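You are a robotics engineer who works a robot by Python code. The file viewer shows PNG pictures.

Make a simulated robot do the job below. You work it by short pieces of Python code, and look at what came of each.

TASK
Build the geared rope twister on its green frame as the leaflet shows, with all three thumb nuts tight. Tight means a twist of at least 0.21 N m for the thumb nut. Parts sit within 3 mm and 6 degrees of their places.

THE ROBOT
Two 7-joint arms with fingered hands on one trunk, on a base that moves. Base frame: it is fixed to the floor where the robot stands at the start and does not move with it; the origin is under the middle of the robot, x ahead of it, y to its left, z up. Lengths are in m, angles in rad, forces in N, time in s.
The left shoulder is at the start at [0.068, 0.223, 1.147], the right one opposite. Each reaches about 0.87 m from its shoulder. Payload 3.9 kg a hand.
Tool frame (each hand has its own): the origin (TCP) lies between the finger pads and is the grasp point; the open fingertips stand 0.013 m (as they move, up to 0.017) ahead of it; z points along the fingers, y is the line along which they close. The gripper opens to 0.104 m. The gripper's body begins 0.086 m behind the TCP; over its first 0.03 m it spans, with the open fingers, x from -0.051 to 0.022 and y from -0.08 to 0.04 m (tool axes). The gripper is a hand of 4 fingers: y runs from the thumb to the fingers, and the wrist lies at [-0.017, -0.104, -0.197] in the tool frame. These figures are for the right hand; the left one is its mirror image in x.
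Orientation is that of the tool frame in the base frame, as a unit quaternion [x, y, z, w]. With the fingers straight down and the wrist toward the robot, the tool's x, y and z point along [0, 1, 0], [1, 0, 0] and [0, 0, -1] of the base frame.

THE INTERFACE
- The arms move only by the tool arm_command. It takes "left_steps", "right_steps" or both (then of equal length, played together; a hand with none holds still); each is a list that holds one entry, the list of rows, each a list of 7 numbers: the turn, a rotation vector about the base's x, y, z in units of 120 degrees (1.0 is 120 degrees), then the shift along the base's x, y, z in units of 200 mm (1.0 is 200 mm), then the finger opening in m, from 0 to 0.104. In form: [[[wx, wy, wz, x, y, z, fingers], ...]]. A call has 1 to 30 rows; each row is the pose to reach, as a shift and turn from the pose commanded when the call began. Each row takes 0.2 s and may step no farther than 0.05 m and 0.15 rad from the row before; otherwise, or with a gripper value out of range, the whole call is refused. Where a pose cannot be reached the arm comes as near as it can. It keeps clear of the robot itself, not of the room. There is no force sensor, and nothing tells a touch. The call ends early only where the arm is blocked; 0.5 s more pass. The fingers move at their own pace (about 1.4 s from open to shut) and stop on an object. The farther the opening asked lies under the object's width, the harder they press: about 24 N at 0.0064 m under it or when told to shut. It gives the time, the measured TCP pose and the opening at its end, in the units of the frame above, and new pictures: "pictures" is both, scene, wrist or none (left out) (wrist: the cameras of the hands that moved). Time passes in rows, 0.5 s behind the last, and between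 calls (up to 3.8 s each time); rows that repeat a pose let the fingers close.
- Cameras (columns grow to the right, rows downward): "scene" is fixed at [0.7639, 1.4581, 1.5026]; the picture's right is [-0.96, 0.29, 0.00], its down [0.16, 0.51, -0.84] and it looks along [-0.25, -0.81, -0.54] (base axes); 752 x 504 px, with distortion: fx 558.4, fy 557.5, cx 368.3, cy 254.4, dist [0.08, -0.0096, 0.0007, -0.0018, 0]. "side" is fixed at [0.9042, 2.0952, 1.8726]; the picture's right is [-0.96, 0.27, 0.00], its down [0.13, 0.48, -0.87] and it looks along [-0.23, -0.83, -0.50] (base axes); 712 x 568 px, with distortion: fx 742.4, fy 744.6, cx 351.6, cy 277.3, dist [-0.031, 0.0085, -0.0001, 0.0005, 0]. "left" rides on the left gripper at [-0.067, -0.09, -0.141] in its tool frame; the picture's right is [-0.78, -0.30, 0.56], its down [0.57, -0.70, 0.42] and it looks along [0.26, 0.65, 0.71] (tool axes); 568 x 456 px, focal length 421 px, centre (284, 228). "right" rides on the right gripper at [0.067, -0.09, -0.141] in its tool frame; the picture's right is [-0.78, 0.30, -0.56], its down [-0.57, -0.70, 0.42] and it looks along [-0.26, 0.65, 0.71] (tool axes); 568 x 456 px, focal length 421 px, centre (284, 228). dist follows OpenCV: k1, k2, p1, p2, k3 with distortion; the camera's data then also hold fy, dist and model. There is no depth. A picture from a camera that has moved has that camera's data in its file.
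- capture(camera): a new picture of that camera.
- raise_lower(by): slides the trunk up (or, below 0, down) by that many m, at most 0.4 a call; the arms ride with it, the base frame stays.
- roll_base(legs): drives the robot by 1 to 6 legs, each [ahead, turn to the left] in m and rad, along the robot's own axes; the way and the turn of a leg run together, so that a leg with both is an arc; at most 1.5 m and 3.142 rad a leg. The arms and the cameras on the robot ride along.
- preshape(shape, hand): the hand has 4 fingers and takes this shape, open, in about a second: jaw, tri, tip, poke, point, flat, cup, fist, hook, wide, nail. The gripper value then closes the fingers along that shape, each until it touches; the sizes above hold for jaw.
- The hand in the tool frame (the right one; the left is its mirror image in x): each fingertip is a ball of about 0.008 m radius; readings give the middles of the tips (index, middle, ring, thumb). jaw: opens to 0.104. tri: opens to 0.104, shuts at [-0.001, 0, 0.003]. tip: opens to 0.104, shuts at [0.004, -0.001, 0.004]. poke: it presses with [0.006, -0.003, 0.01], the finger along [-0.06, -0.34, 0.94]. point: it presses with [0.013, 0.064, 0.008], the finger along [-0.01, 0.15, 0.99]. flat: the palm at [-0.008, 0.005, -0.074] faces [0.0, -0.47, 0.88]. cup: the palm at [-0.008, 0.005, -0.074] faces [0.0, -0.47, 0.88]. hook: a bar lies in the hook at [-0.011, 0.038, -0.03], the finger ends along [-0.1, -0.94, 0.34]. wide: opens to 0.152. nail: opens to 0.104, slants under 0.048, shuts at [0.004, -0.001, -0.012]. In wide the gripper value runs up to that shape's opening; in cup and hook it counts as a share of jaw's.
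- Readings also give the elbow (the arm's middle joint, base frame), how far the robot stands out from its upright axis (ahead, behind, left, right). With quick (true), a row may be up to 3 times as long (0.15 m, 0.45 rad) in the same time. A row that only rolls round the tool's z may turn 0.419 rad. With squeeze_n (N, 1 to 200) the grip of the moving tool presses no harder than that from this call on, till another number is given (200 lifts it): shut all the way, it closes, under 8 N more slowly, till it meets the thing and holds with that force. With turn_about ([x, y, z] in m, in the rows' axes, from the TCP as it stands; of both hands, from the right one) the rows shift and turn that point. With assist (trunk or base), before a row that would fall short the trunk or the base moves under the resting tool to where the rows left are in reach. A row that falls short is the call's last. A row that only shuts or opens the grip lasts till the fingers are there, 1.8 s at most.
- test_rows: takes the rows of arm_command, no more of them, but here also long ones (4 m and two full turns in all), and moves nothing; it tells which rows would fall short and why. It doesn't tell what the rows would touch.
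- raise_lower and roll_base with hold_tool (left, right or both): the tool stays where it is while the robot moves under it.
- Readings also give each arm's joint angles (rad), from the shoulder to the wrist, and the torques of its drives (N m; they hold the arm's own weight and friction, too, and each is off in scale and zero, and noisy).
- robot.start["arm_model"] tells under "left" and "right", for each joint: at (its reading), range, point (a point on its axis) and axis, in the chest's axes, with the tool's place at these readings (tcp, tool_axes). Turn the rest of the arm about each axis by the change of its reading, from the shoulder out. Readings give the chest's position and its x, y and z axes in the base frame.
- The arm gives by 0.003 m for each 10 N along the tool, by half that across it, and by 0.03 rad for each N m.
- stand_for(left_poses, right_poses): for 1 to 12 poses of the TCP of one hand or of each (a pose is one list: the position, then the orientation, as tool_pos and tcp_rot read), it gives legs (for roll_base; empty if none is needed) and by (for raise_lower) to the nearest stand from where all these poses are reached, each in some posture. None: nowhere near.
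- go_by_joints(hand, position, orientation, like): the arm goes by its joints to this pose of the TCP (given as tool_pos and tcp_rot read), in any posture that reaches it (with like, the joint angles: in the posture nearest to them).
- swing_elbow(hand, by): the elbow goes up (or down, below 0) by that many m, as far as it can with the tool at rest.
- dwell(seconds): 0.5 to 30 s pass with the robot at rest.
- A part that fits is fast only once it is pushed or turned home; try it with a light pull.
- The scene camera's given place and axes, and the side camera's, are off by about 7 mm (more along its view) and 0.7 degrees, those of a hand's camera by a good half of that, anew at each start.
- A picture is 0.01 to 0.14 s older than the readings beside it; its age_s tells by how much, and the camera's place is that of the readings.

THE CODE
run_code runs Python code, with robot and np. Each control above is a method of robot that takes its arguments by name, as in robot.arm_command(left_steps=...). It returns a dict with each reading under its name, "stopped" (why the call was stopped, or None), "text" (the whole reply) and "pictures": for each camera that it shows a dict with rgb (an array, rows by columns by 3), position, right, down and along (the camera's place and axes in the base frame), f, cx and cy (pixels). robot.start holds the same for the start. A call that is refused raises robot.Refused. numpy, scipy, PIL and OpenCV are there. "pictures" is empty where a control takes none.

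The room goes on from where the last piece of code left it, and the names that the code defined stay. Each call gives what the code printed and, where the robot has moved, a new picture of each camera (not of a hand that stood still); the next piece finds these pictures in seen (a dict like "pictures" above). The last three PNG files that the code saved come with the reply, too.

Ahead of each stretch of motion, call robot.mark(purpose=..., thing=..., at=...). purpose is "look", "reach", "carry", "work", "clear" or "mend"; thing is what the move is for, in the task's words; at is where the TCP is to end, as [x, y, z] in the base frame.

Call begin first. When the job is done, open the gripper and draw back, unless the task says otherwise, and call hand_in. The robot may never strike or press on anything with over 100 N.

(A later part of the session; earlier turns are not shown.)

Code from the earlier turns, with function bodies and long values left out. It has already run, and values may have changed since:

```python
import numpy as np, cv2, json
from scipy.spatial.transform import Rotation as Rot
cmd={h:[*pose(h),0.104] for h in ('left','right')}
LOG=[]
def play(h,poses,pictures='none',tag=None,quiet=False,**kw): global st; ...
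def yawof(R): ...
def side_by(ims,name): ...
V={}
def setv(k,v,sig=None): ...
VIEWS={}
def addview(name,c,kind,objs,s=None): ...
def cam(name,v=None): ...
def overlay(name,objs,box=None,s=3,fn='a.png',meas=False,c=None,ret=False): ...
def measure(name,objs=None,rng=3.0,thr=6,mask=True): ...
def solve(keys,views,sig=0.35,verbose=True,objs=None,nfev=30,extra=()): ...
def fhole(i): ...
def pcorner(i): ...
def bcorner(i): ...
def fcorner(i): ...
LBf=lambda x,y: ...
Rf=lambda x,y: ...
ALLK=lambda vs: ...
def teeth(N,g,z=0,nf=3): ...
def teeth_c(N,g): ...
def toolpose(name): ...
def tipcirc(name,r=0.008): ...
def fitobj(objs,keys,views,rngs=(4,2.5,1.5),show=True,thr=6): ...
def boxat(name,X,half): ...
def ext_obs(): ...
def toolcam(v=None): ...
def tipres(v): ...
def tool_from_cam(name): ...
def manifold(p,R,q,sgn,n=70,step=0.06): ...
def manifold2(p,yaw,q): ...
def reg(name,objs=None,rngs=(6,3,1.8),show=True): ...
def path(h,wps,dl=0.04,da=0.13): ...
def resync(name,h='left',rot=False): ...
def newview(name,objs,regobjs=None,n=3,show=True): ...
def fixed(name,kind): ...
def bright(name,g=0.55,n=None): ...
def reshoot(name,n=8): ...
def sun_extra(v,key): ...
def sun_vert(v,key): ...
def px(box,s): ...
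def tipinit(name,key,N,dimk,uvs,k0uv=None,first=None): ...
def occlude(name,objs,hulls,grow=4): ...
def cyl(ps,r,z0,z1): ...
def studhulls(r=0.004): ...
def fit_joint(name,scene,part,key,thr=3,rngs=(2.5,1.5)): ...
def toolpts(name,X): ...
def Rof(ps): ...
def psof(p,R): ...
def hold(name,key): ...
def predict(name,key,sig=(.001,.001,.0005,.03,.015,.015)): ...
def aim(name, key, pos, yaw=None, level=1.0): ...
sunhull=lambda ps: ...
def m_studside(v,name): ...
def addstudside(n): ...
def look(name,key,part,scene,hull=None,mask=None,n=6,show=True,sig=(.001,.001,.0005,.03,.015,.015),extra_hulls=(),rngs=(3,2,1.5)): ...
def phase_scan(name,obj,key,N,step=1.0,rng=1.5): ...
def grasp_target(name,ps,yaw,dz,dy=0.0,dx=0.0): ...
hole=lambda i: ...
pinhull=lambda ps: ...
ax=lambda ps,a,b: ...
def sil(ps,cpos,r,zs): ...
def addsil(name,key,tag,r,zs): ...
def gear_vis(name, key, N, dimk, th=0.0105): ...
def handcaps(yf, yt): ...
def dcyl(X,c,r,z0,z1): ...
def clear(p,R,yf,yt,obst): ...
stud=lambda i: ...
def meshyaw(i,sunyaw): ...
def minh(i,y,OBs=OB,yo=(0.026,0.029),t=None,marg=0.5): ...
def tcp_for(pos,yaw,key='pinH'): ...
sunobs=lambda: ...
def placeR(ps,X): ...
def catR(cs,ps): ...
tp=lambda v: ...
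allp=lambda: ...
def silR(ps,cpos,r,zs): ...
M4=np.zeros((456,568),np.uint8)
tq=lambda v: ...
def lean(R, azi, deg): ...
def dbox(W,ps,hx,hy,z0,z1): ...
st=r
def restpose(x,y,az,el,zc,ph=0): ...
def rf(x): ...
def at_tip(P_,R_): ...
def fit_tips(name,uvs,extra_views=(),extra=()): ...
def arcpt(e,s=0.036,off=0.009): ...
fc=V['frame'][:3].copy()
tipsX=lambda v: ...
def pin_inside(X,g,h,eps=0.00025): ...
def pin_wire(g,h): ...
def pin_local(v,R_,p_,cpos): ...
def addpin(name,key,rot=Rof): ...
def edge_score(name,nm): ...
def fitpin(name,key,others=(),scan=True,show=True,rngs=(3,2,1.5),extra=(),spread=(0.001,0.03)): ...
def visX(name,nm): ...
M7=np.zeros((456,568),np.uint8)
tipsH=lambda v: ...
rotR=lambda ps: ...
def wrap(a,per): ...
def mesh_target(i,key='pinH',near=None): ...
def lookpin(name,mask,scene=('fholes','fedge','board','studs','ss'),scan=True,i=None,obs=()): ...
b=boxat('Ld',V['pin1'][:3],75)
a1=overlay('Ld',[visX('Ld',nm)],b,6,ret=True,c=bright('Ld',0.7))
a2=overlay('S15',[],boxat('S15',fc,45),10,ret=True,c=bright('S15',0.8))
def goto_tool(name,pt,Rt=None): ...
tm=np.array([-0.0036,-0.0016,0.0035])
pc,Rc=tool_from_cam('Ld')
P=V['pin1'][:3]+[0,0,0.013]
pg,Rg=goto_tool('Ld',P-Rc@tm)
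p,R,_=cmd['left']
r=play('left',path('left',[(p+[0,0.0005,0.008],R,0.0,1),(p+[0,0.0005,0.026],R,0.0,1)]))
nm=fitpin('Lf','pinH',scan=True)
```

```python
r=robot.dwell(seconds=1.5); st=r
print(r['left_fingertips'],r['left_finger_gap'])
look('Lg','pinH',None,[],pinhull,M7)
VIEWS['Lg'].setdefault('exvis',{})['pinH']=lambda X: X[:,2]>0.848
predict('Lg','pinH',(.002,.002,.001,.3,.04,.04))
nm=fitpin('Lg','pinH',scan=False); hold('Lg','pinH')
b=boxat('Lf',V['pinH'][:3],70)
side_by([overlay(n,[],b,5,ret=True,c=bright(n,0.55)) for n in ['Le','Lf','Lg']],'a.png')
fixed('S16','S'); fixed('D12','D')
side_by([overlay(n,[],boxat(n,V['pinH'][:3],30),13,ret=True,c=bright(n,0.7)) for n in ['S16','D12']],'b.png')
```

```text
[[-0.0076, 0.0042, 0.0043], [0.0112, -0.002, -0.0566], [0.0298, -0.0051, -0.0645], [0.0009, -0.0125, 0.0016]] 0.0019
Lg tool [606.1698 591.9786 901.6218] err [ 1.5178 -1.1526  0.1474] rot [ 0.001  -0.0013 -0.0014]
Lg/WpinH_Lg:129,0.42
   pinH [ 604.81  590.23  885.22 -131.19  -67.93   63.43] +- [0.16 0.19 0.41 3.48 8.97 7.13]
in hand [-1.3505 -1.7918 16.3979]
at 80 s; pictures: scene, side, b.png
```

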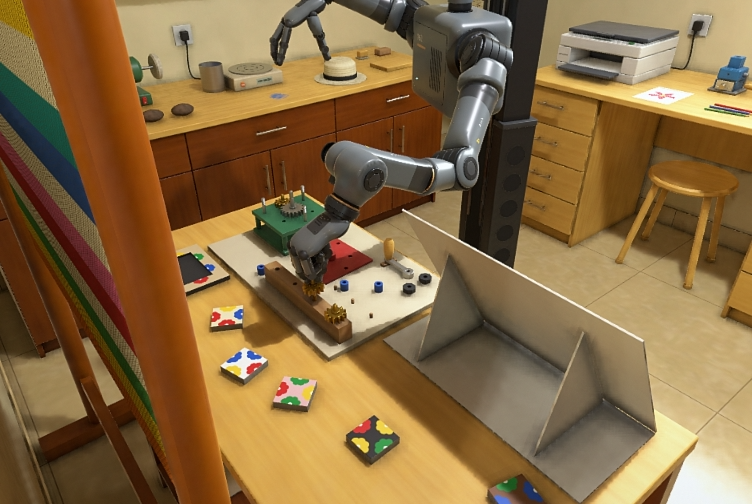

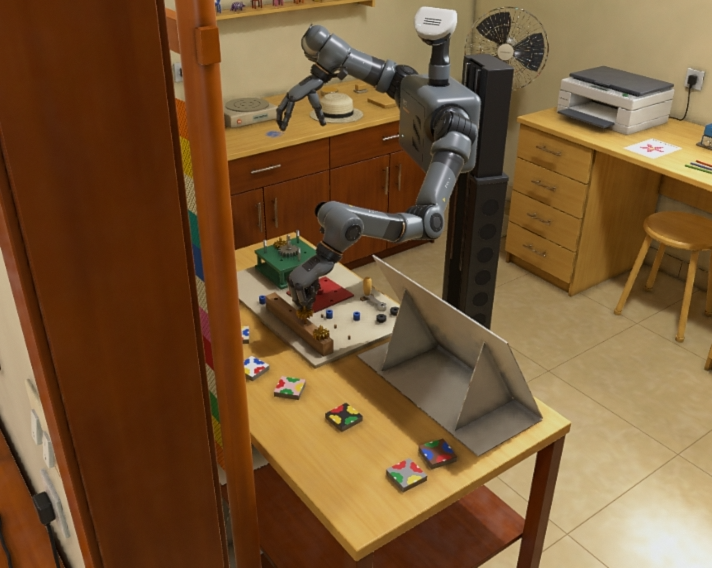

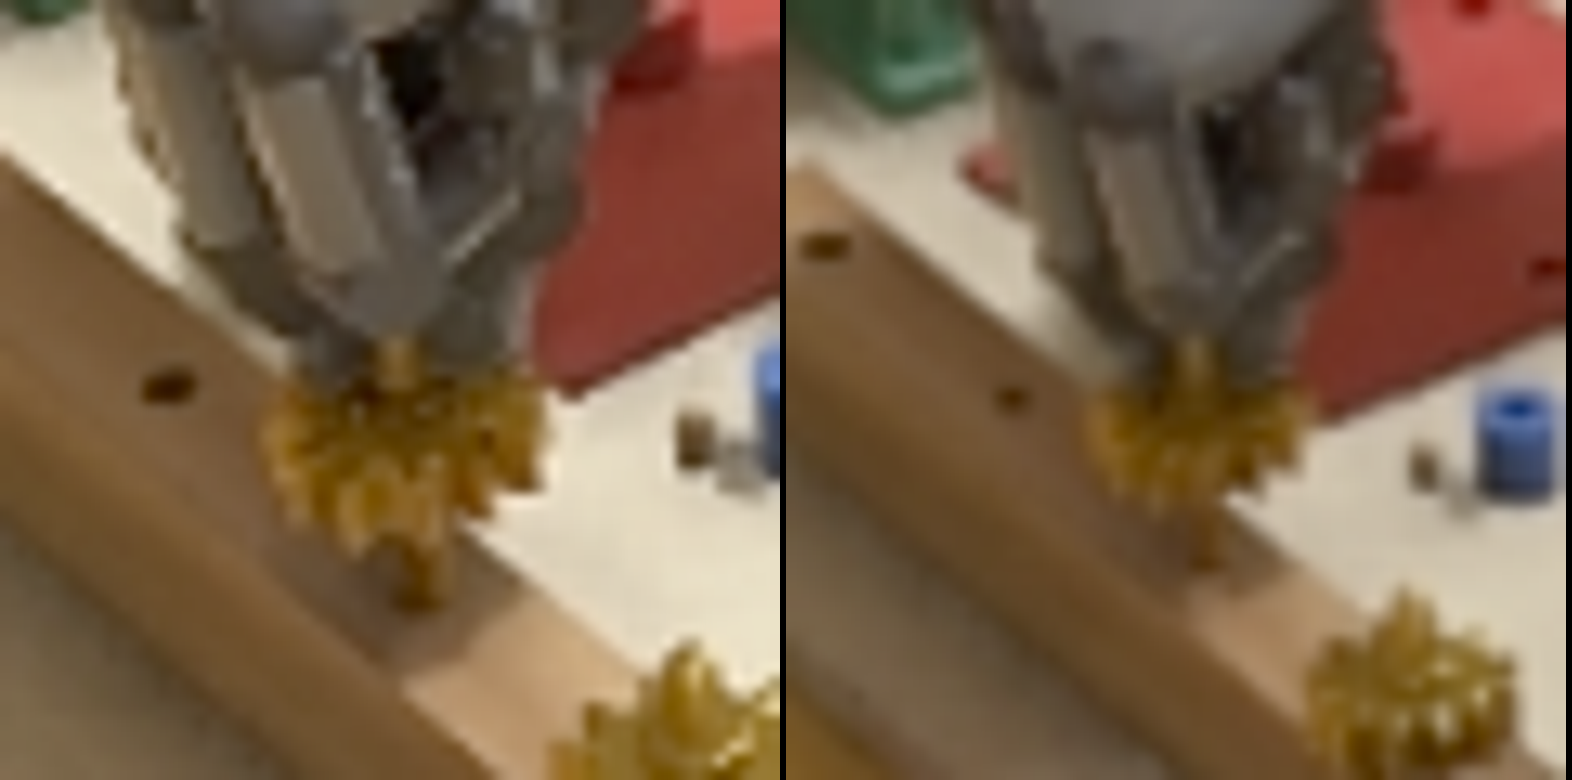

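```python
p,R,_=cmd['left']
tm=np.array([-0.0053,-0.0026,0.0035])
pc,Rc=tool_from_cam('Le'); P=np.array([0.60275,0.5879,0.8601+0.0115])
pgLe=LOG[-2][2][0]; 
pg2=pgLe+((P-Rc@tm)-pc)
print(pgLe,pg2)
robot.mark(purpose='mend',thing='brass pinion 2',at=[float(x) for x in pg2])
r=play('left',path('left',[(p+[-0.0015,-0.0015,-0.010],R,0.0,1),(pgLe+[-0.001,-0.001,0.001],R,0.0,1),(pgLe+[-0.001,-0.001,0.001],R,0.016,1),(pg2,R,0.016,1)]))
print(r['left_fingertips'])
look('Lh',None,None,[],None,M4)
VIEWS['Lh'].setdefault('exvis',{})['pin1']=lambda X: X[:,2]>0.847
setv('pin1',np.r_[0.60255,0.58816,0.8601,V['pinH'][3]],[.002,.002,.0003,.5])
nm=fitpin('Lh','pin1',spread=(0.001,0.03)); hold('Lh','pin1')
overlay('Lh',[visX('Lh',nm)],boxat('Lh',V['pin1'][:3],80),6,'a.png',c=bright('Lh',0.6))
```

```text
[0.6047 0.5926 0.8755] [0.6036 0.5964 0.8749]
t=82.1 left pos [0.6026 0.5966 0.8749] err [-0.9811  0.2225 -0.0325] rot err [ 0.0016 -0.0012 -0.0024] gap 0.0179 stopped None
   q [ 0.454  0.627  0.407  1.267  0.464 -1.299 -0.136] tau [13.42 11.34  3.59  7.04 -0.51  0.71 -0.03] chest [0.0009, -0.001, 1.1668]
[[-0.0087, 0.0149, 0.004], [0.0109, -0.0045, -0.0458], [0.0295, -0.0072, -0.0546], [-0.001, -0.0172, 0.0037]]
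Lh tool [603.1599 595.8545 874.4942] err [-0.4212 -0.5229 -0.4383] rot [ 0.0038 -0.0002 -0.0029]
scan [(np.float64(-2.74), np.float64(-5.4)), (np.float64(-2.72), np.float64(-5.4)), (np.float64(-2.69), np.float64(-5.4)), (np.float64(-2.66), np.float64(-35.1)), (np.float64(-2.66), np.float64(-4.9)), (np.float64(-1.91), np.float64(-23.1))]
Lh/Wpin1_Lh:185,0.50
   pin1 [602.6  589.02 860.18 -95.34] +- [0.11 0.12 0.23 2.12]
in hand [-6.5154 -2.3128 14.2887]
at 82 s; pictures: scene, left, side, a.png
```

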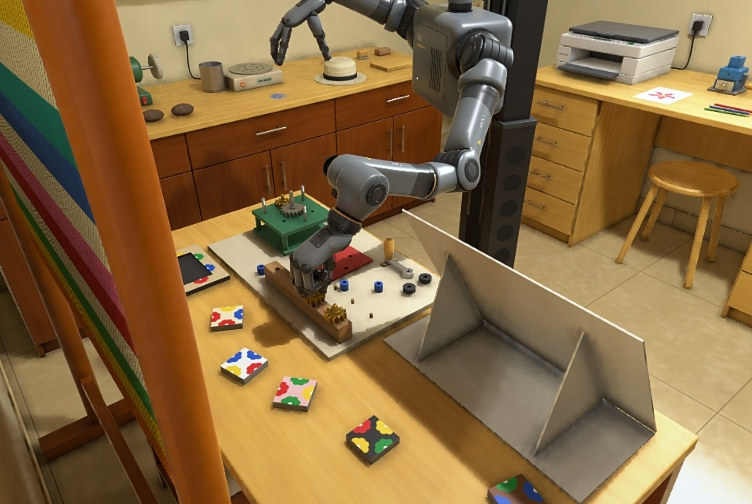

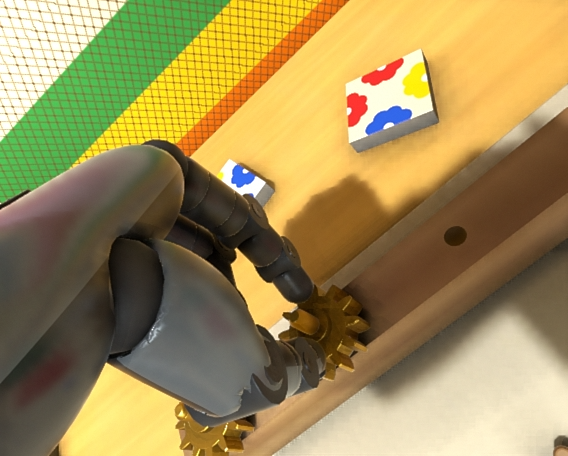

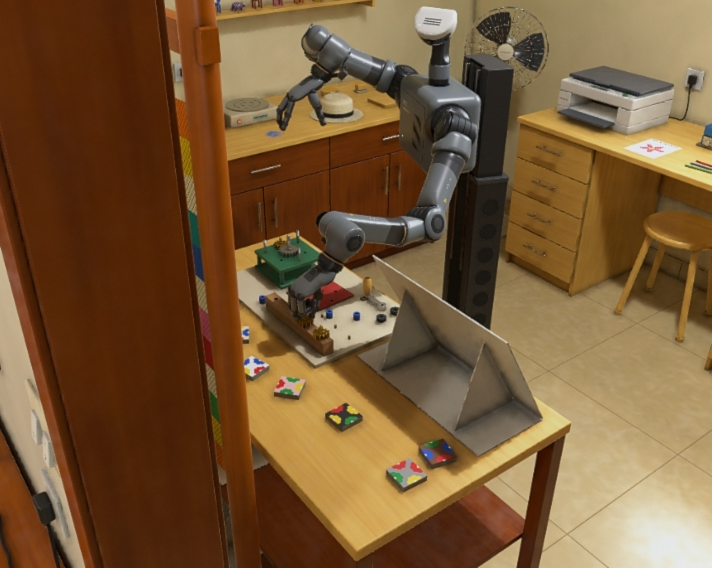

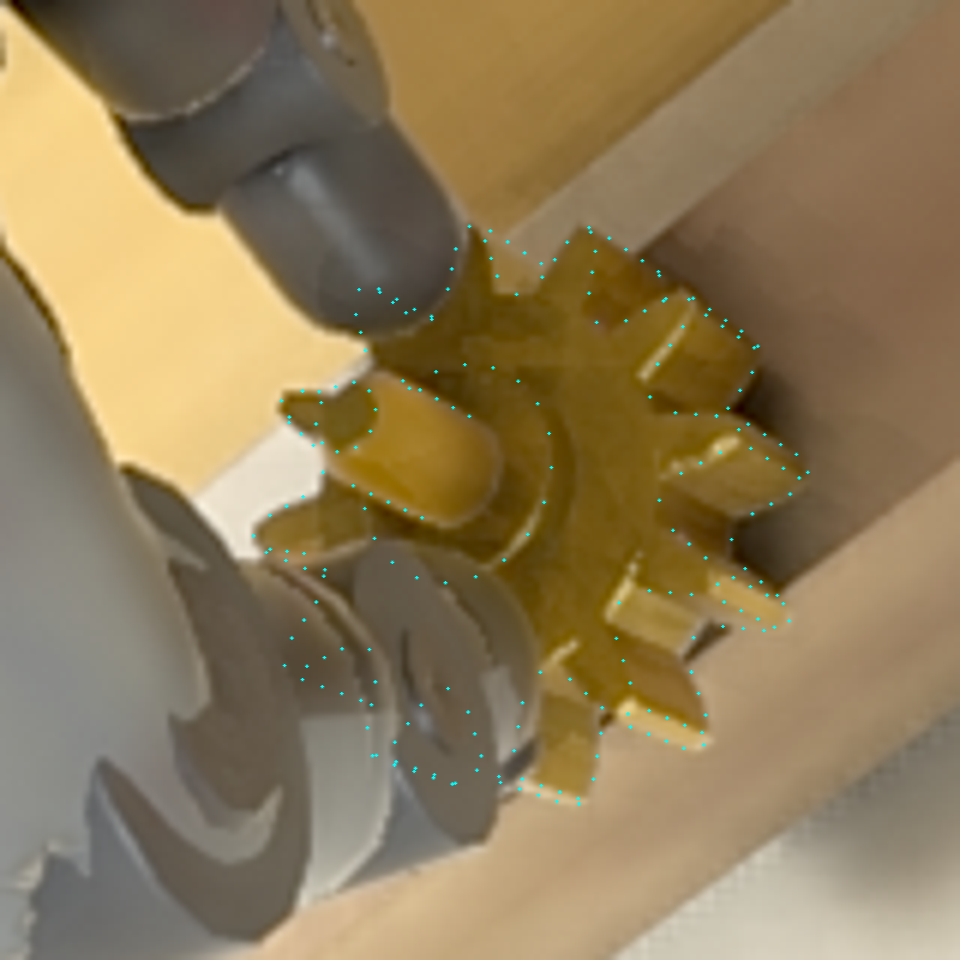

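```python
p,R,_=cmd['left']; p=p-0.0007*R[:,0]
r=play('left',path('left',[(p,R,0.0,1),(p,R,0.0,4)]))
print(r['left_fingertips'])
look('Li',None,None,[],None,M7)
VIEWS['Li'].setdefault('exvis',{})['pinH']=lambda X: X[:,2]>0.847
setv('pinH',np.r_[V['pin1'],0,0],[.001,.001,.0005,.2,.02,.02])
nm=fitpin('Li','pinH',scan=True); hold('Li','pinH')
robot.mark(purpose='carry',thing='brass pinion 2',at=[float(x) for x in hole(2)+[0,0,0.030]])
r=play('left',path('left',[(p+[0,0,0.008],R,0.0,1),(p+[0,0,0.026],R,0.0,1)]))
print(r['left_fingertips'])
look('Lj','pinH',None,[],pinhull,M7)
VIEWS['Lj'].setdefault('exvis',{})['pinH']=lambda X: X[:,2]>0.848
predict('Lj','pinH',(.002,.002,.001,.3,.04,.04))
nm=fitpin('Lj','pinH',scan=True); hold('Lj','pinH')
overlay('Lj',[visX('Lj',nm)],boxat('Lj',V['pinH'][:3],100),5,'a.png',c=bright('Lj',0.7))
```

```text
t=83.6 left pos [0.6029 0.5948 0.8752] err [-0.8623 -0.9013  0.2675] rot err [ 0.0016 -0.0012 -0.0024] gap 0.0078 stopped None
   q [ 0.454  0.625  0.405  1.269  0.463 -1.3   -0.134] tau [13.42 10.16  3.25  6.85 -0.42  0.55  0.02] chest [0.0008, -0.001, 1.1668]
[[-0.008, 0.0093, 0.0032], [0.0116, -0.0042, -0.0524], [0.0293, -0.0078, -0.059], [-0.0002, -0.0094, 0.0025]]
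Li tool [604.0283 594.8642 875.6846] err [ 0.266  -0.8371  0.7521] rot [ 0.0031 -0.0009 -0.0016]
scan [(np.float64(-2.83), np.float64(-6.4)), (np.float64(-2.8), np.float64(-5.7)), (np.float64(-2.68), np.float64(-6.0)), (np.float64(-2.38), np.float64(-2.0)), (np.float64(-1.96), np.float64(4.4)), (np.float64(-1.91), np.float64(-18.1))]
Li/WpinH_Li:131,0.37
   pinH [ 604.6   588.71  860.82 -104.71   -3.96   12.86] +- [0.14 0.16 0.33 3.76 7.98 6.79]
in hand [-6.1336 -1.0548 14.845 ]
t=84.5 left pos [0.6036 0.5946 0.9014] err [-0.1623 -1.1013  0.4675] rot err [ 0.0016 -0.0012 -0.0024] gap 0.0058 stopped None
   q [ 0.476  0.648  0.408  1.295  0.468 -1.354 -0.12 ] tau [15.08 11.86  3.52  7.45 -0.56  0.79  0.03] chest [0.0011, -0.0008, 1.1668]
[[-0.0073, 0.0087, 0.0023], [0.0106, -0.0034, -0.0556], [0.0298, -0.005, -0.0631], [0.001, -0.0102, 0.003]]
Lj tool [602.7758 595.3381 901.6911] err [-0.9865 -0.3633  0.7586] rot [ 0.0032  0.0005 -0.002 ]
scan [(np.float64(-2.73), np.float64(-6.1)), (np.float64(-2.71), np.float64(-6.2)), (np.float64(-2.66), np.float64(-6.6)), (np.float64(-2.62), np.float64(-6.4)), (np.float64(-1.92), np.float64(2.9)), (np.float64(-1.84), np.float64(-20.4))]
Lj/WpinH_Lj:131,0.49
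   pinH [ 603.19  589.01  886.29 -101.27  -19.69   54.35] +- [0.19 0.2  0.44 3.28 8.64 7.13]
in hand [-6.2716 -1.2312 15.379 ]
at 84 s; pictures: scene, left, side, a.png
```

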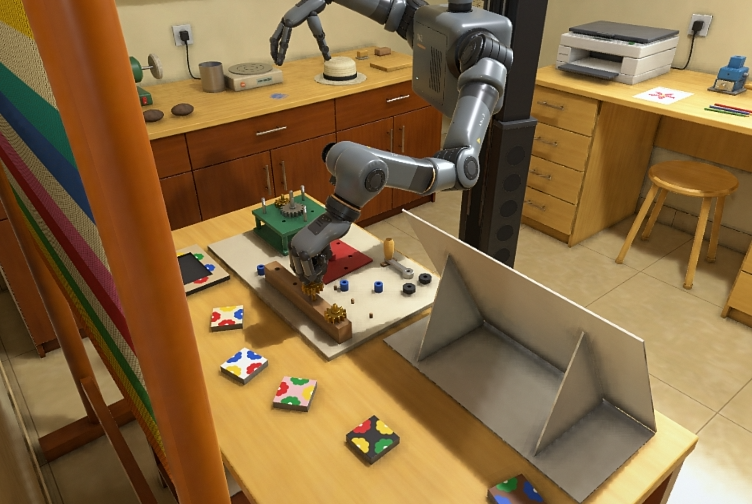

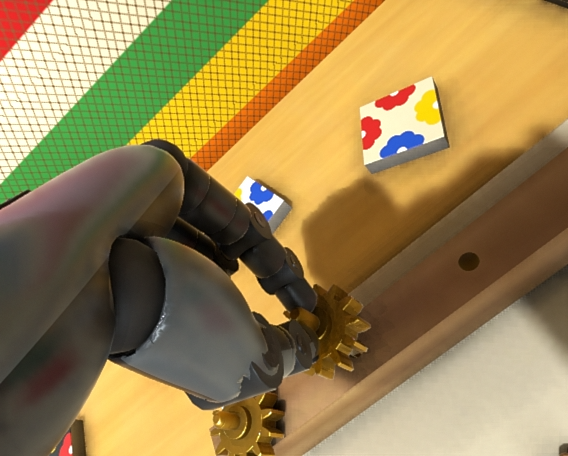

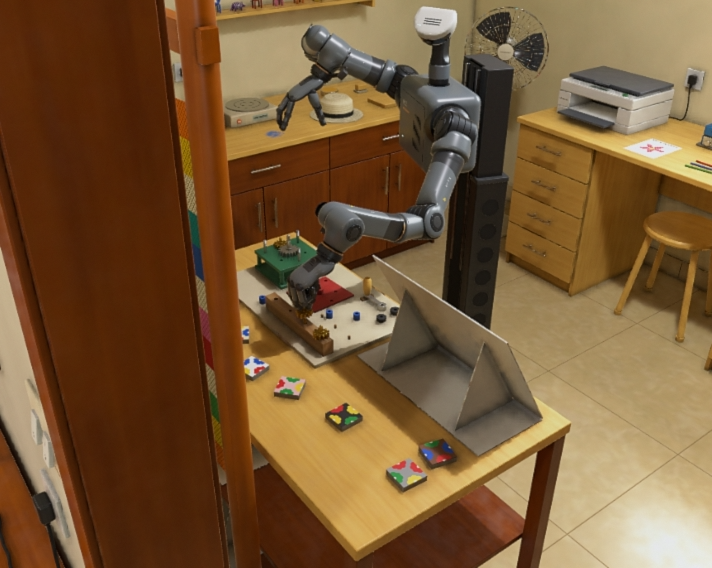

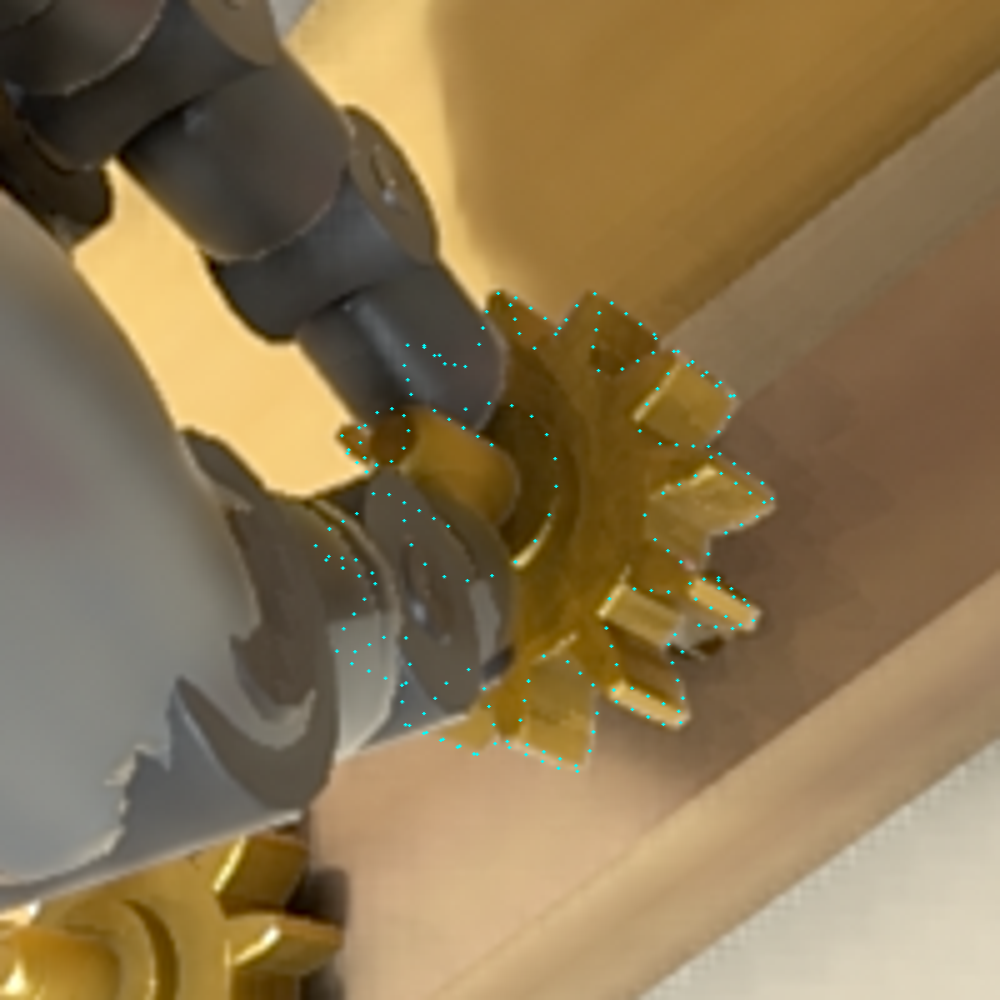

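```python
yt=mesh_target(2); print(np.degrees(yt),np.degrees(V['pinH'][3]))
ph,Rh=aim('Lj','pinH',hole(2)+[0,0,0.0472+0.009],yt,level=1.0)
p,R,_=cmd['left']; print(ph,yawof(Rh))
Rm=Rot.from_rotvec(0.15*Rot.from_matrix(Rh@R.T).as_rotvec()).as_matrix()@R
poses=path('left',[(p+[0,0,0.018],R,0.0,1),(p+[0,-0.008,0.033],R,0.0,1),(p+[0,-0.03,0.044],Rm,0.0,1),(ph+[0,0.035,0.004],Rh,0.0,7),(ph+[0,0.012,0.002],Rh,0.0,1),(ph,Rh,0.0,1),(ph,Rh,0.0,1)])
r=play('left',poses); print(r['left_fingertips'])
pinAobs=[cyl(np.r_[hole(0)+[0,0,0.0135],0],0.021,-0.012,0),cyl(np.r_[hole(0)+[0,0,0.0135],0],0.004,0,0.019)]
nm,sc_=lookpin('Lk',M7,i=2,obs=pinAobs)
overlay('Lk',[visX('Lk',nm)]+[visX('Lk',s) for s in sc_],(200,150,568,456),3.5,'a.png',c=bright('Lk',0.7))
```

```text
-12.185921191499746 -5.802097157004607
[0.6076 0.3079 0.9435] 8.607994159035487
t=87.4 left pos [0.6078 0.3071 0.9423] err [ 0.1958 -0.8064 -1.1952] rot err [-0.0006 -0.0024 -0.0003] gap 0.0052 stopped None
   q [ 0.38   0.297  0.024  1.923  0.133 -1.606  0.286] tau [14.45  3.92  3.41  6.83 -0.74  0.78  0.02] chest [0.0012, -0.0007, 1.1668]
[[-0.007, 0.0071, 0.0034], [0.0107, -0.0027, -0.057], [0.0301, -0.0042, -0.0644], [-0.0002, -0.0088, 0.0034]]
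Lk tool [607.5933 308.8953 943.1578] err [-0.0109  0.9889 -0.3373] rot [ 0.0005 -0.0023  0.0005]
Lk/fholes:9,0.25 Lk/fedge:28,0.11 Lk/board:46,0.12 Lk/studs:15,0.31 Lk/ss_Lk:14,0.45
   d_Lk [ 1.32  0.19 -0.81  1.07  0.44  0.42] +- [0.21 0.19 0.17 0.59 0.73 1.04]
tool err [-1.0206 -0.1575 -0.6672]
scan [(np.float64(-2.92), np.float64(-16.3)), (np.float64(-2.89), np.float64(-15.8)), (np.float64(-2.87), np.float64(-16.2)), (np.float64(-2.86), np.float64(-15.5)), (np.float64(-2.82), np.float64(-16.2)), (np.float64(-2.76), np.float64(-15.6))]
Lk/WpinH_Lk:146,0.51
   pinH [ 606.99  301.16  926.8  -273.82   20.75  -24.64] +- [0.21 0.18 0.39 2.91 4.19 4.07]
  slip [ -0.2191  -0.4275  -0.5702 -64.5454  23.3309 -22.6721]
in hand [-6.6641 -1.5458 15.9294]
top-hole [-0.2018 -0.2596 54.221 ] tip-hole [0.9562 0.7157 7.2454] mesh err deg -3.5027576344903038 tilt [ 1.1891 -1.4119]
at 87 s; pictures: scene, left, side, a.png
```

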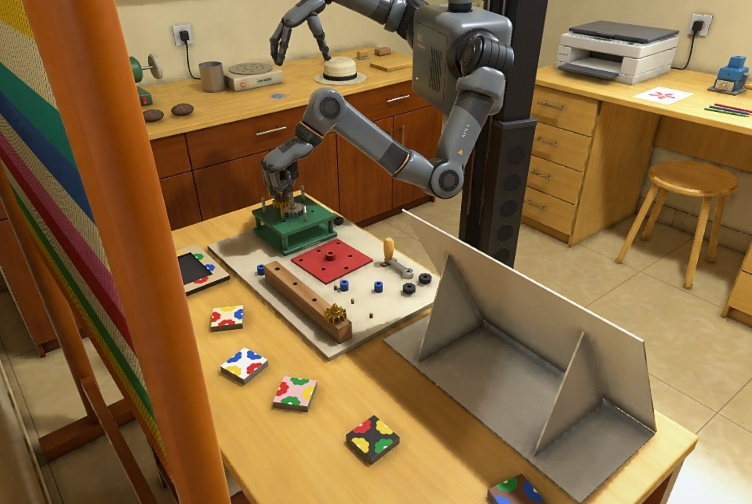

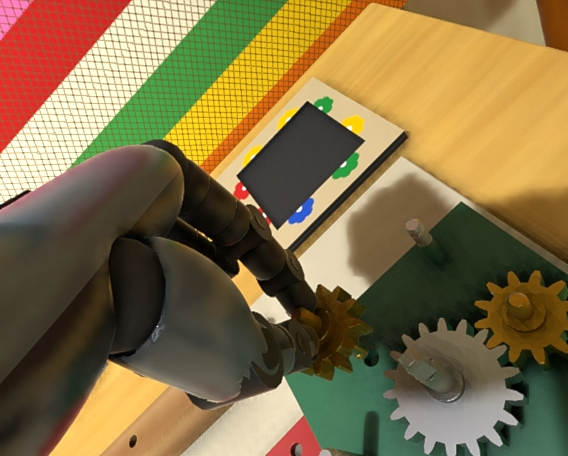

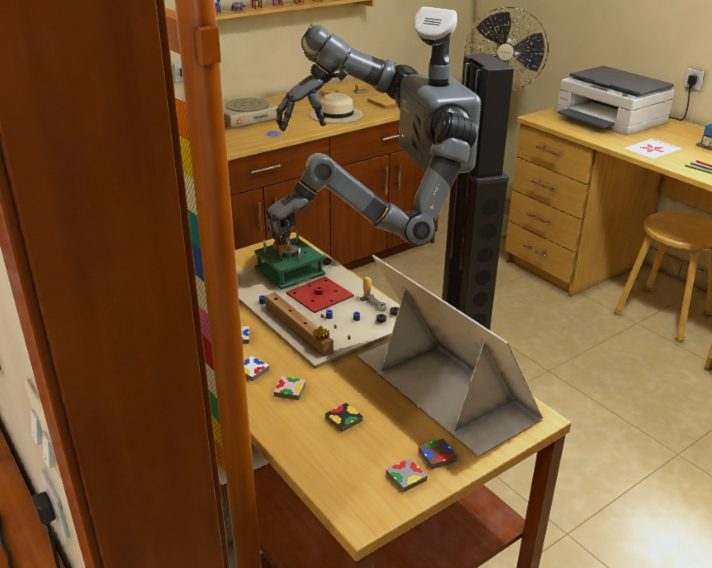

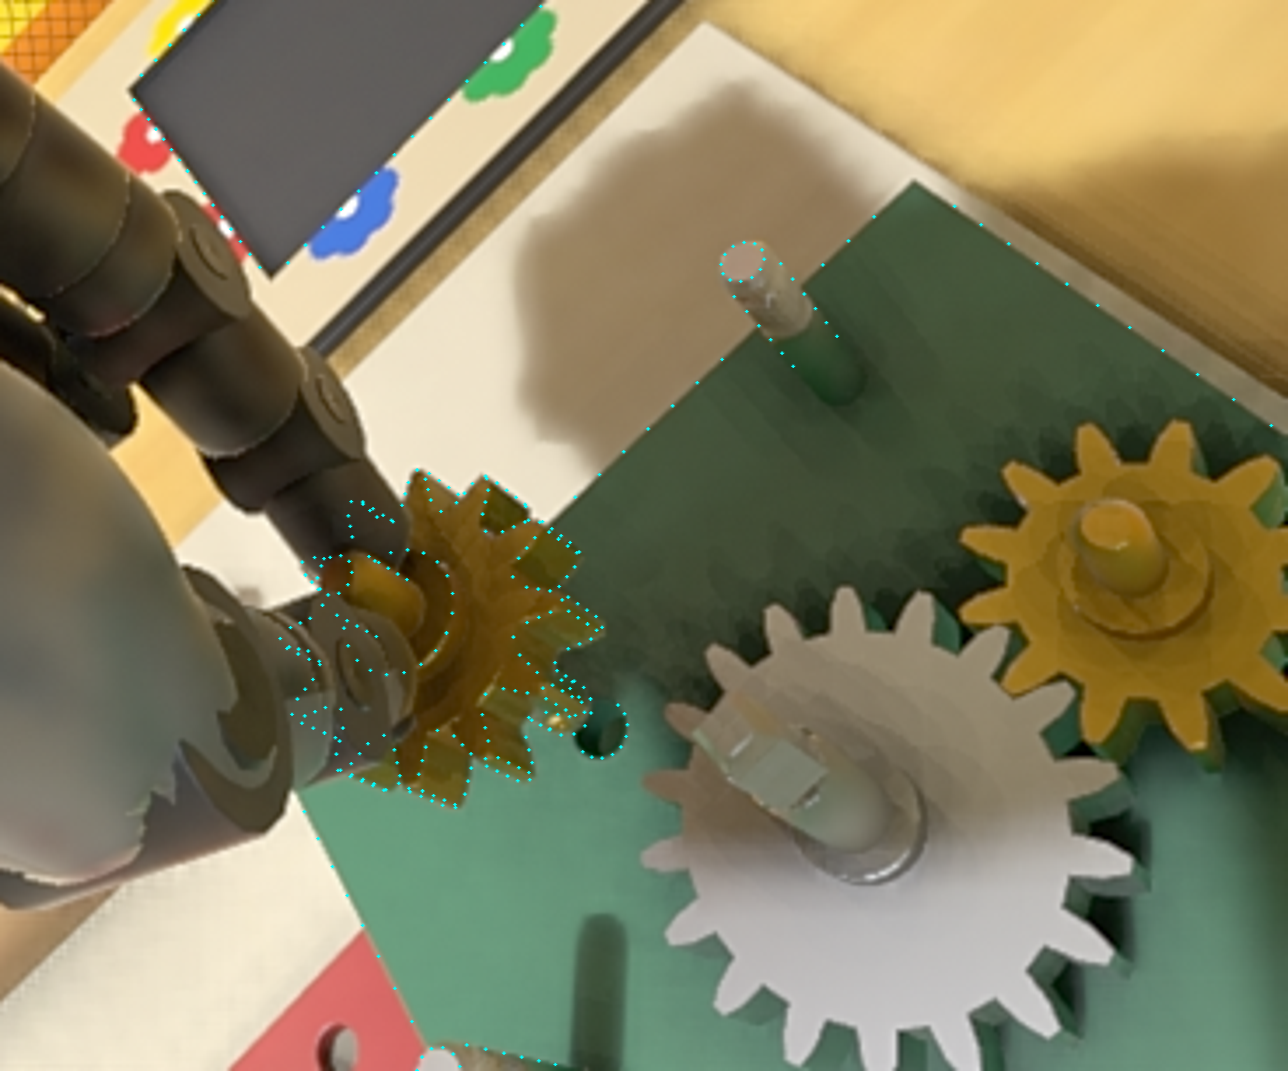

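```python
print(np.degrees(V['sunF'][3]))
setv('sunF',V['sunF'],[.001,.001,.0005,.1,.01,.01]); VIEWS['Lk']['use'].pop('sunF',None)
occlude('Lk',['sunF'],[cyl(V['sunF'],0.005,0,0.043)])
fitobj(['sunF'],['sunF'],['Lk'],(3,2,1.5),True,thr=3); print(np.degrees(V['sunF'][3]),(V['sunF'][:3]-fc)*1000)
setv('pinA',np.r_[hole(0)+[0,0,0.0135],np.radians(17.7),0,0],[.001,.001,.0005,.3,.01,.01]); nmA=fitpin('Lk','pinA'); print((V['pinA'][:3]-hole(0))*1000,np.degrees(V['pinA'][3:]),meshyaw(0,V['sunF'][3]),meshyaw(2,V['sunF'][3]),meshyaw(1,V['sunF'][3]))
overlay('Lk',[visX('Lk',nmA),visX('Lk','sunF')],(340,240,568,456),5,'a.png',c=bright('Lk',0.7))
```

```text
21.504428563555088
Lk/sunF:124,0.18
   sunF [578.59 266.52 886.41 376.93   1.25  -3.42] +- [0.09 0.07 0.29 1.59 5.52 5.5 ]
21.596281675876202 [ 0.3053 -0.4088 13.8349]
scan [(np.float64(-2.58), np.float64(19.8)), (np.float64(-2.56), np.float64(19.6)), (np.float64(-2.49), np.float64(19.6)), (np.float64(-1.8), np.float64(26.0)), (np.float64(-1.58), np.float64(3.2)), (np.float64(-1.57), np.float64(8.6))]
Lk/WpinA_Lk:170,0.41
   pinA [593.69 224.98 886.74 346.43   0.63  -8.49] +- [0.12 0.03 0.33 2.1  3.6  4.67]
[-0.0072  0.3317 14.1646] [19.849   0.036  -0.4867] 17.676299140018656 17.676299140018585 17.676299140018727
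at 87 s; pictures: a.png
```

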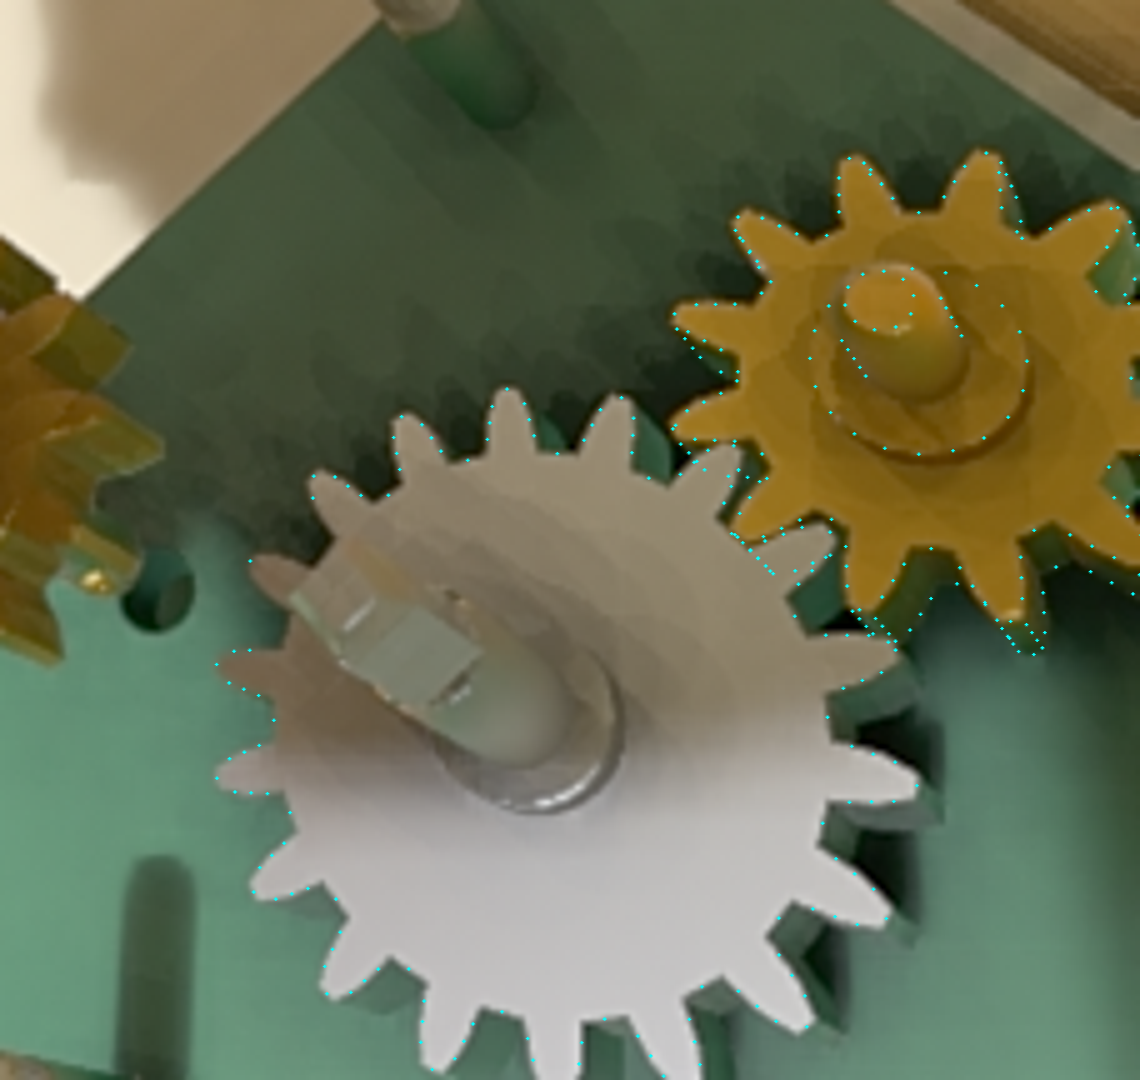

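```python
yt=mesh_target(2)
p1,R1=aim('Lk','pinH',hole(2)+[0,0,0.0472+0.002],yt,level=1.0)
p2,R2=aim('Lk','pinH',hole(2)+[0,0,0.0285],yt,level=1.0)
r=play('left',path('left',[(p1,R1,0.0,1),(p1+[0,0,-0.006],R1,0.0,1),(p2,R2,0.0,2)])); print(r['left_fingertips'])
nm,sc_=lookpin('Ll',M7,scene=('fedge','board','studs','ss','sunF'),i=2,obs=pinAobs+[cyl(V['sunF'],0.005,0,0.043)])
overlay('Ll',[visX('Ll',nm)]+[visX('Ll',s) for s in sc_],(230,200,568,456),4,'a.png',c=bright('Ll',0.7))
```

```text
t=88.6 left pos [0.6081 0.3075 0.9175] err [ 0.307  -0.9846 -0.1391] rot err [0.0029 0.0004 0.0031] gap 0.0055 stopped None
   q [ 0.36   0.274  0.01   1.881  0.091 -1.578  0.34 ] tau [13.68  3.28  2.9   7.02 -0.87  0.87  0.08] chest [0.0013, -0.0007, 1.1668]
[[-0.007, 0.0071, 0.0034], [0.0107, -0.0027, -0.057], [0.0301, -0.0042, -0.0644], [0.0, -0.0105, 0.0031]]
Ll tool [608.2413 307.6706 917.635 ] err [ 0.4483 -0.814  -0.0041] rot [ 0.0017 -0.0008  0.0025]
Ll/fedge:25,0.11 Ll/board:51,0.12 Ll/studs:18,0.20 Ll/ss_Ll:18,0.49 Ll/sunF:98,0.21
   d_Ll [ 0.08  0.26 -0.97  1.13  0.54 -0.64] +- [0.16 0.14 0.11 0.51 0.66 0.81]
tool err [-0.5236 -0.9937  0.5192]
scan [(np.float64(-2.77), np.float64(-12.1)), (np.float64(-2.76), np.float64(-12.2)), (np.float64(-2.73), np.float64(-12.0)), (np.float64(-2.65), np.float64(-12.4)), (np.float64(-2.41), np.float64(-10.9)), (np.float64(-1.76), np.float64(-27.0))]
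Ll/WpinH_Ll:147,0.58
   pinH [ 607.17  300.34  902.54 -204.29   32.21    2.86] +- [0.2  0.19 0.43 2.98 4.   4.05]
  slip [-0.5008 -0.2702  0.2893  9.4125 30.4373  0.9813]
in hand [-6.8253 -2.0832 15.625 ]
top-hole [-0.0242 -1.0776 29.9628] tip-hole [ -0.1588   0.4361 -17.0127] mesh err deg 0.6187129885347458 tilt [1.8456 0.1641]
at 89 s; pictures: scene, left, side, a.png
```

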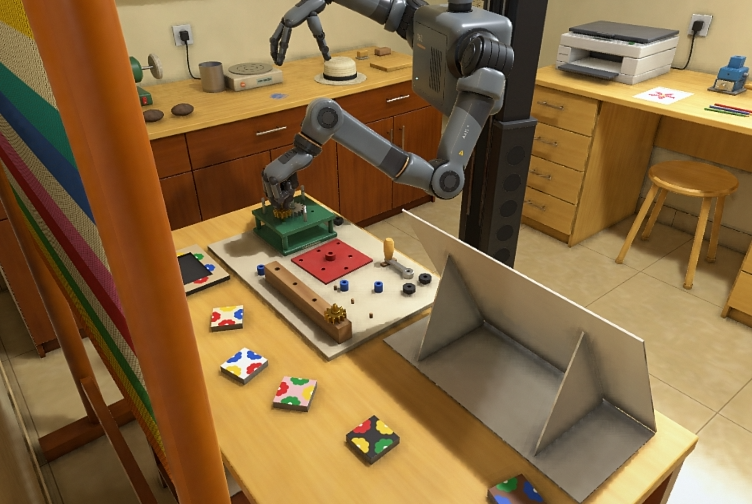

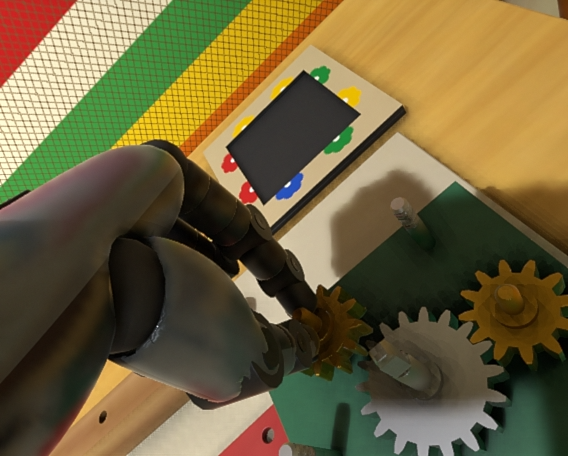

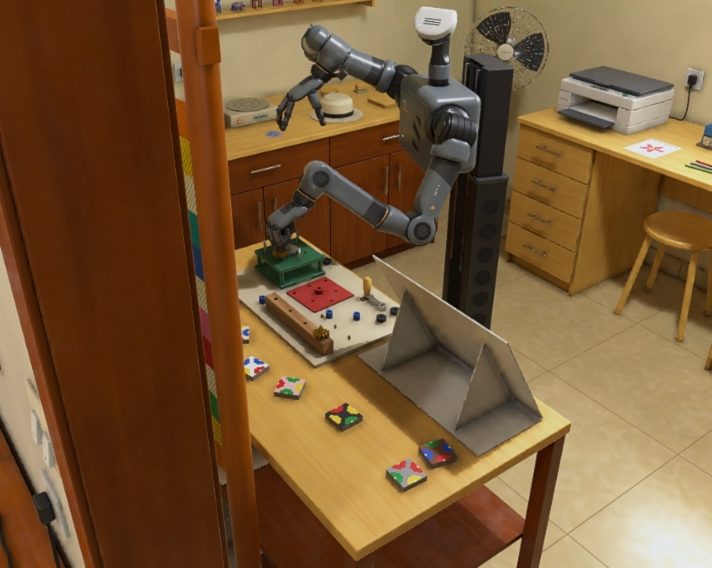

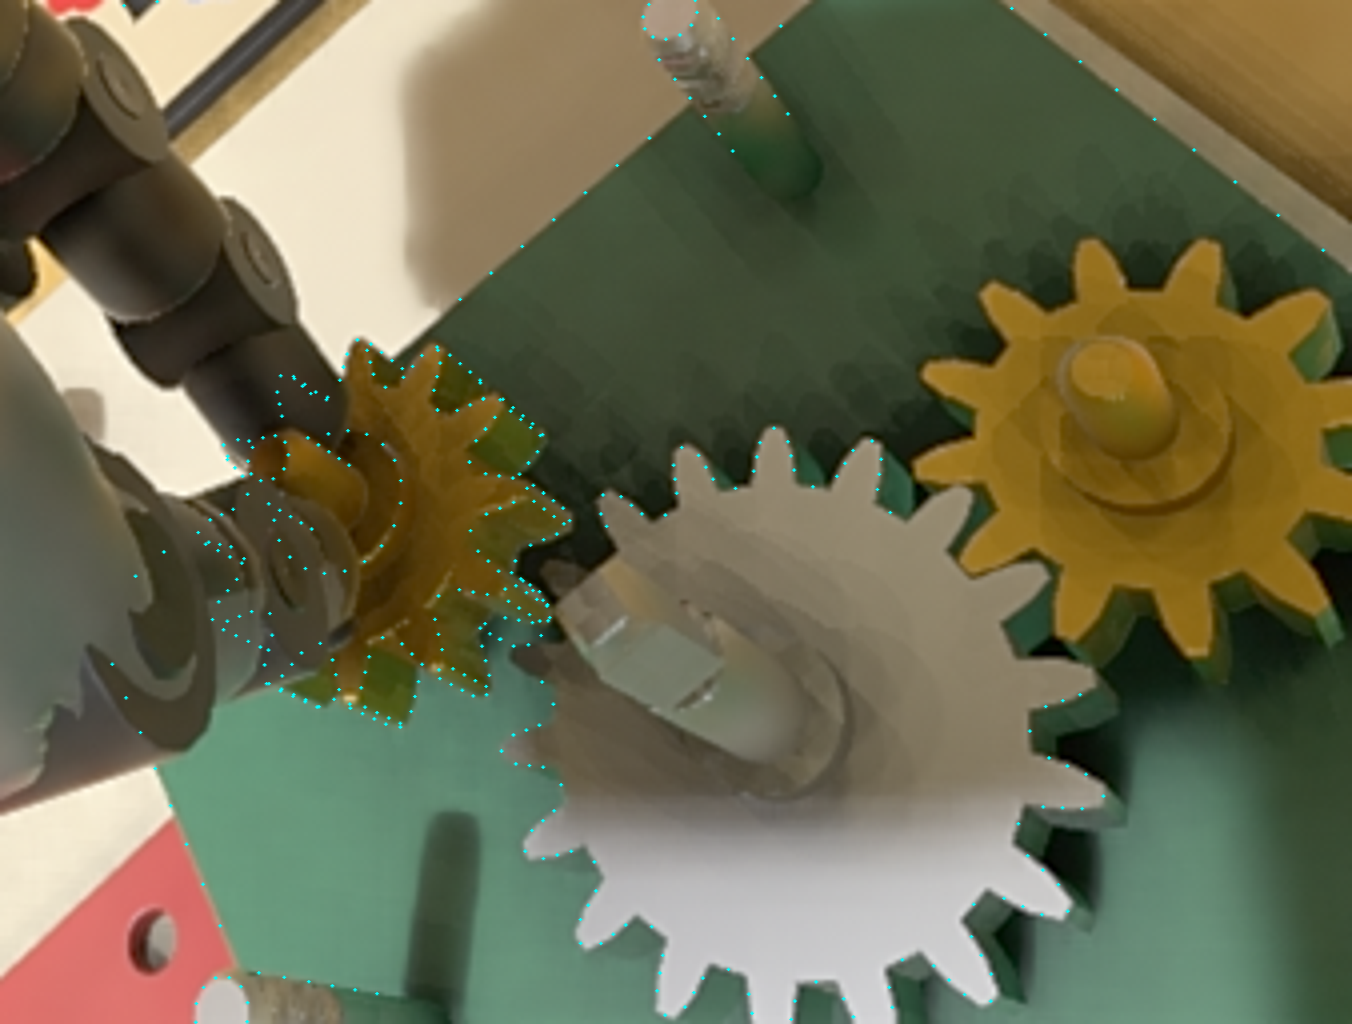

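```python
p2,R2=aim('Ll','pinH',hole(2)+[0.0002,0.0004,0.0148],mesh_target(2),level=0.0)
p=cmd['left'][0]
r=play('left',path('left',[(np.r_[p2[:2],p[2]-0.003],R2,0.0,1),(p2,R2,0.0,2)]))
nm,sc_=lookpin('Lm',M7,scene=('fedge','board','studs','ss','sunF'),i=2,obs=pinAobs+[cyl(V['sunF'],0.005,0,0.043)])
overlay('Lm',[visX('Lm',nm)]+[visX('Lm',s) for s in sc_],(230,200,568,456),4,'a.png',c=bright('Lm',0.7))
```

```text
t=89.7 left pos [0.6082 0.307  0.9016] err [ 0.1056 -2.9606 -0.8763] rot err [0.0003 0.0001 0.0054] gap 0.0055 stopped None
   q [ 0.333  0.269  0.005  1.869  0.091 -1.538  0.332] tau [13.74  3.28  3.    7.43 -0.84  0.87  0.04] chest [0.0012, -0.0008, 1.1668]
Lm tool [607.1038 307.7463 903.4529] err [-0.9906 -2.2144  0.9765] rot [0.0017 0.0015 0.0042]
Lm/fedge:26,0.12 Lm/board:51,0.13 Lm/studs:20,0.27 Lm/ss_Lm:18,0.35 Lm/sunF:91,0.22
   d_Lm [ 0.28  0.07  0.25  0.72  1.62 -0.33] +- [0.14 0.12 0.1  0.48 0.64 0.79]
tool err [-1.0093 -2.0299  0.7496]
scan [(np.float64(-2.29), np.float64(-13.5)), (np.float64(-2.28), np.float64(-13.3)), (np.float64(-2.25), np.float64(-13.2)), (np.float64(-2.19), np.float64(-13.6)), (np.float64(-1.99), np.float64(-18.3)), (np.float64(-1.8), np.float64(-28.9))]
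Lm/WpinH_Lm:142,0.58
   pinH [ 606.86  300.44  888.04 -234.32   14.51  -26.75] +- [0.2  0.19 0.42 2.91 4.31 4.09]
  slip [ -0.0382  -0.35     0.4384 -21.3653 -18.3068 -30.694 ]
in hand [-7.1641 -2.1786 15.1864]
top-hole [-0.3297 -0.9776 15.4649] tip-hole [  0.9275  -0.2958 -31.5133] mesh err deg -1.1019282730271225 tilt [ 0.8312 -1.5329]
at 90 s; pictures: scene, left, side, a.png
```

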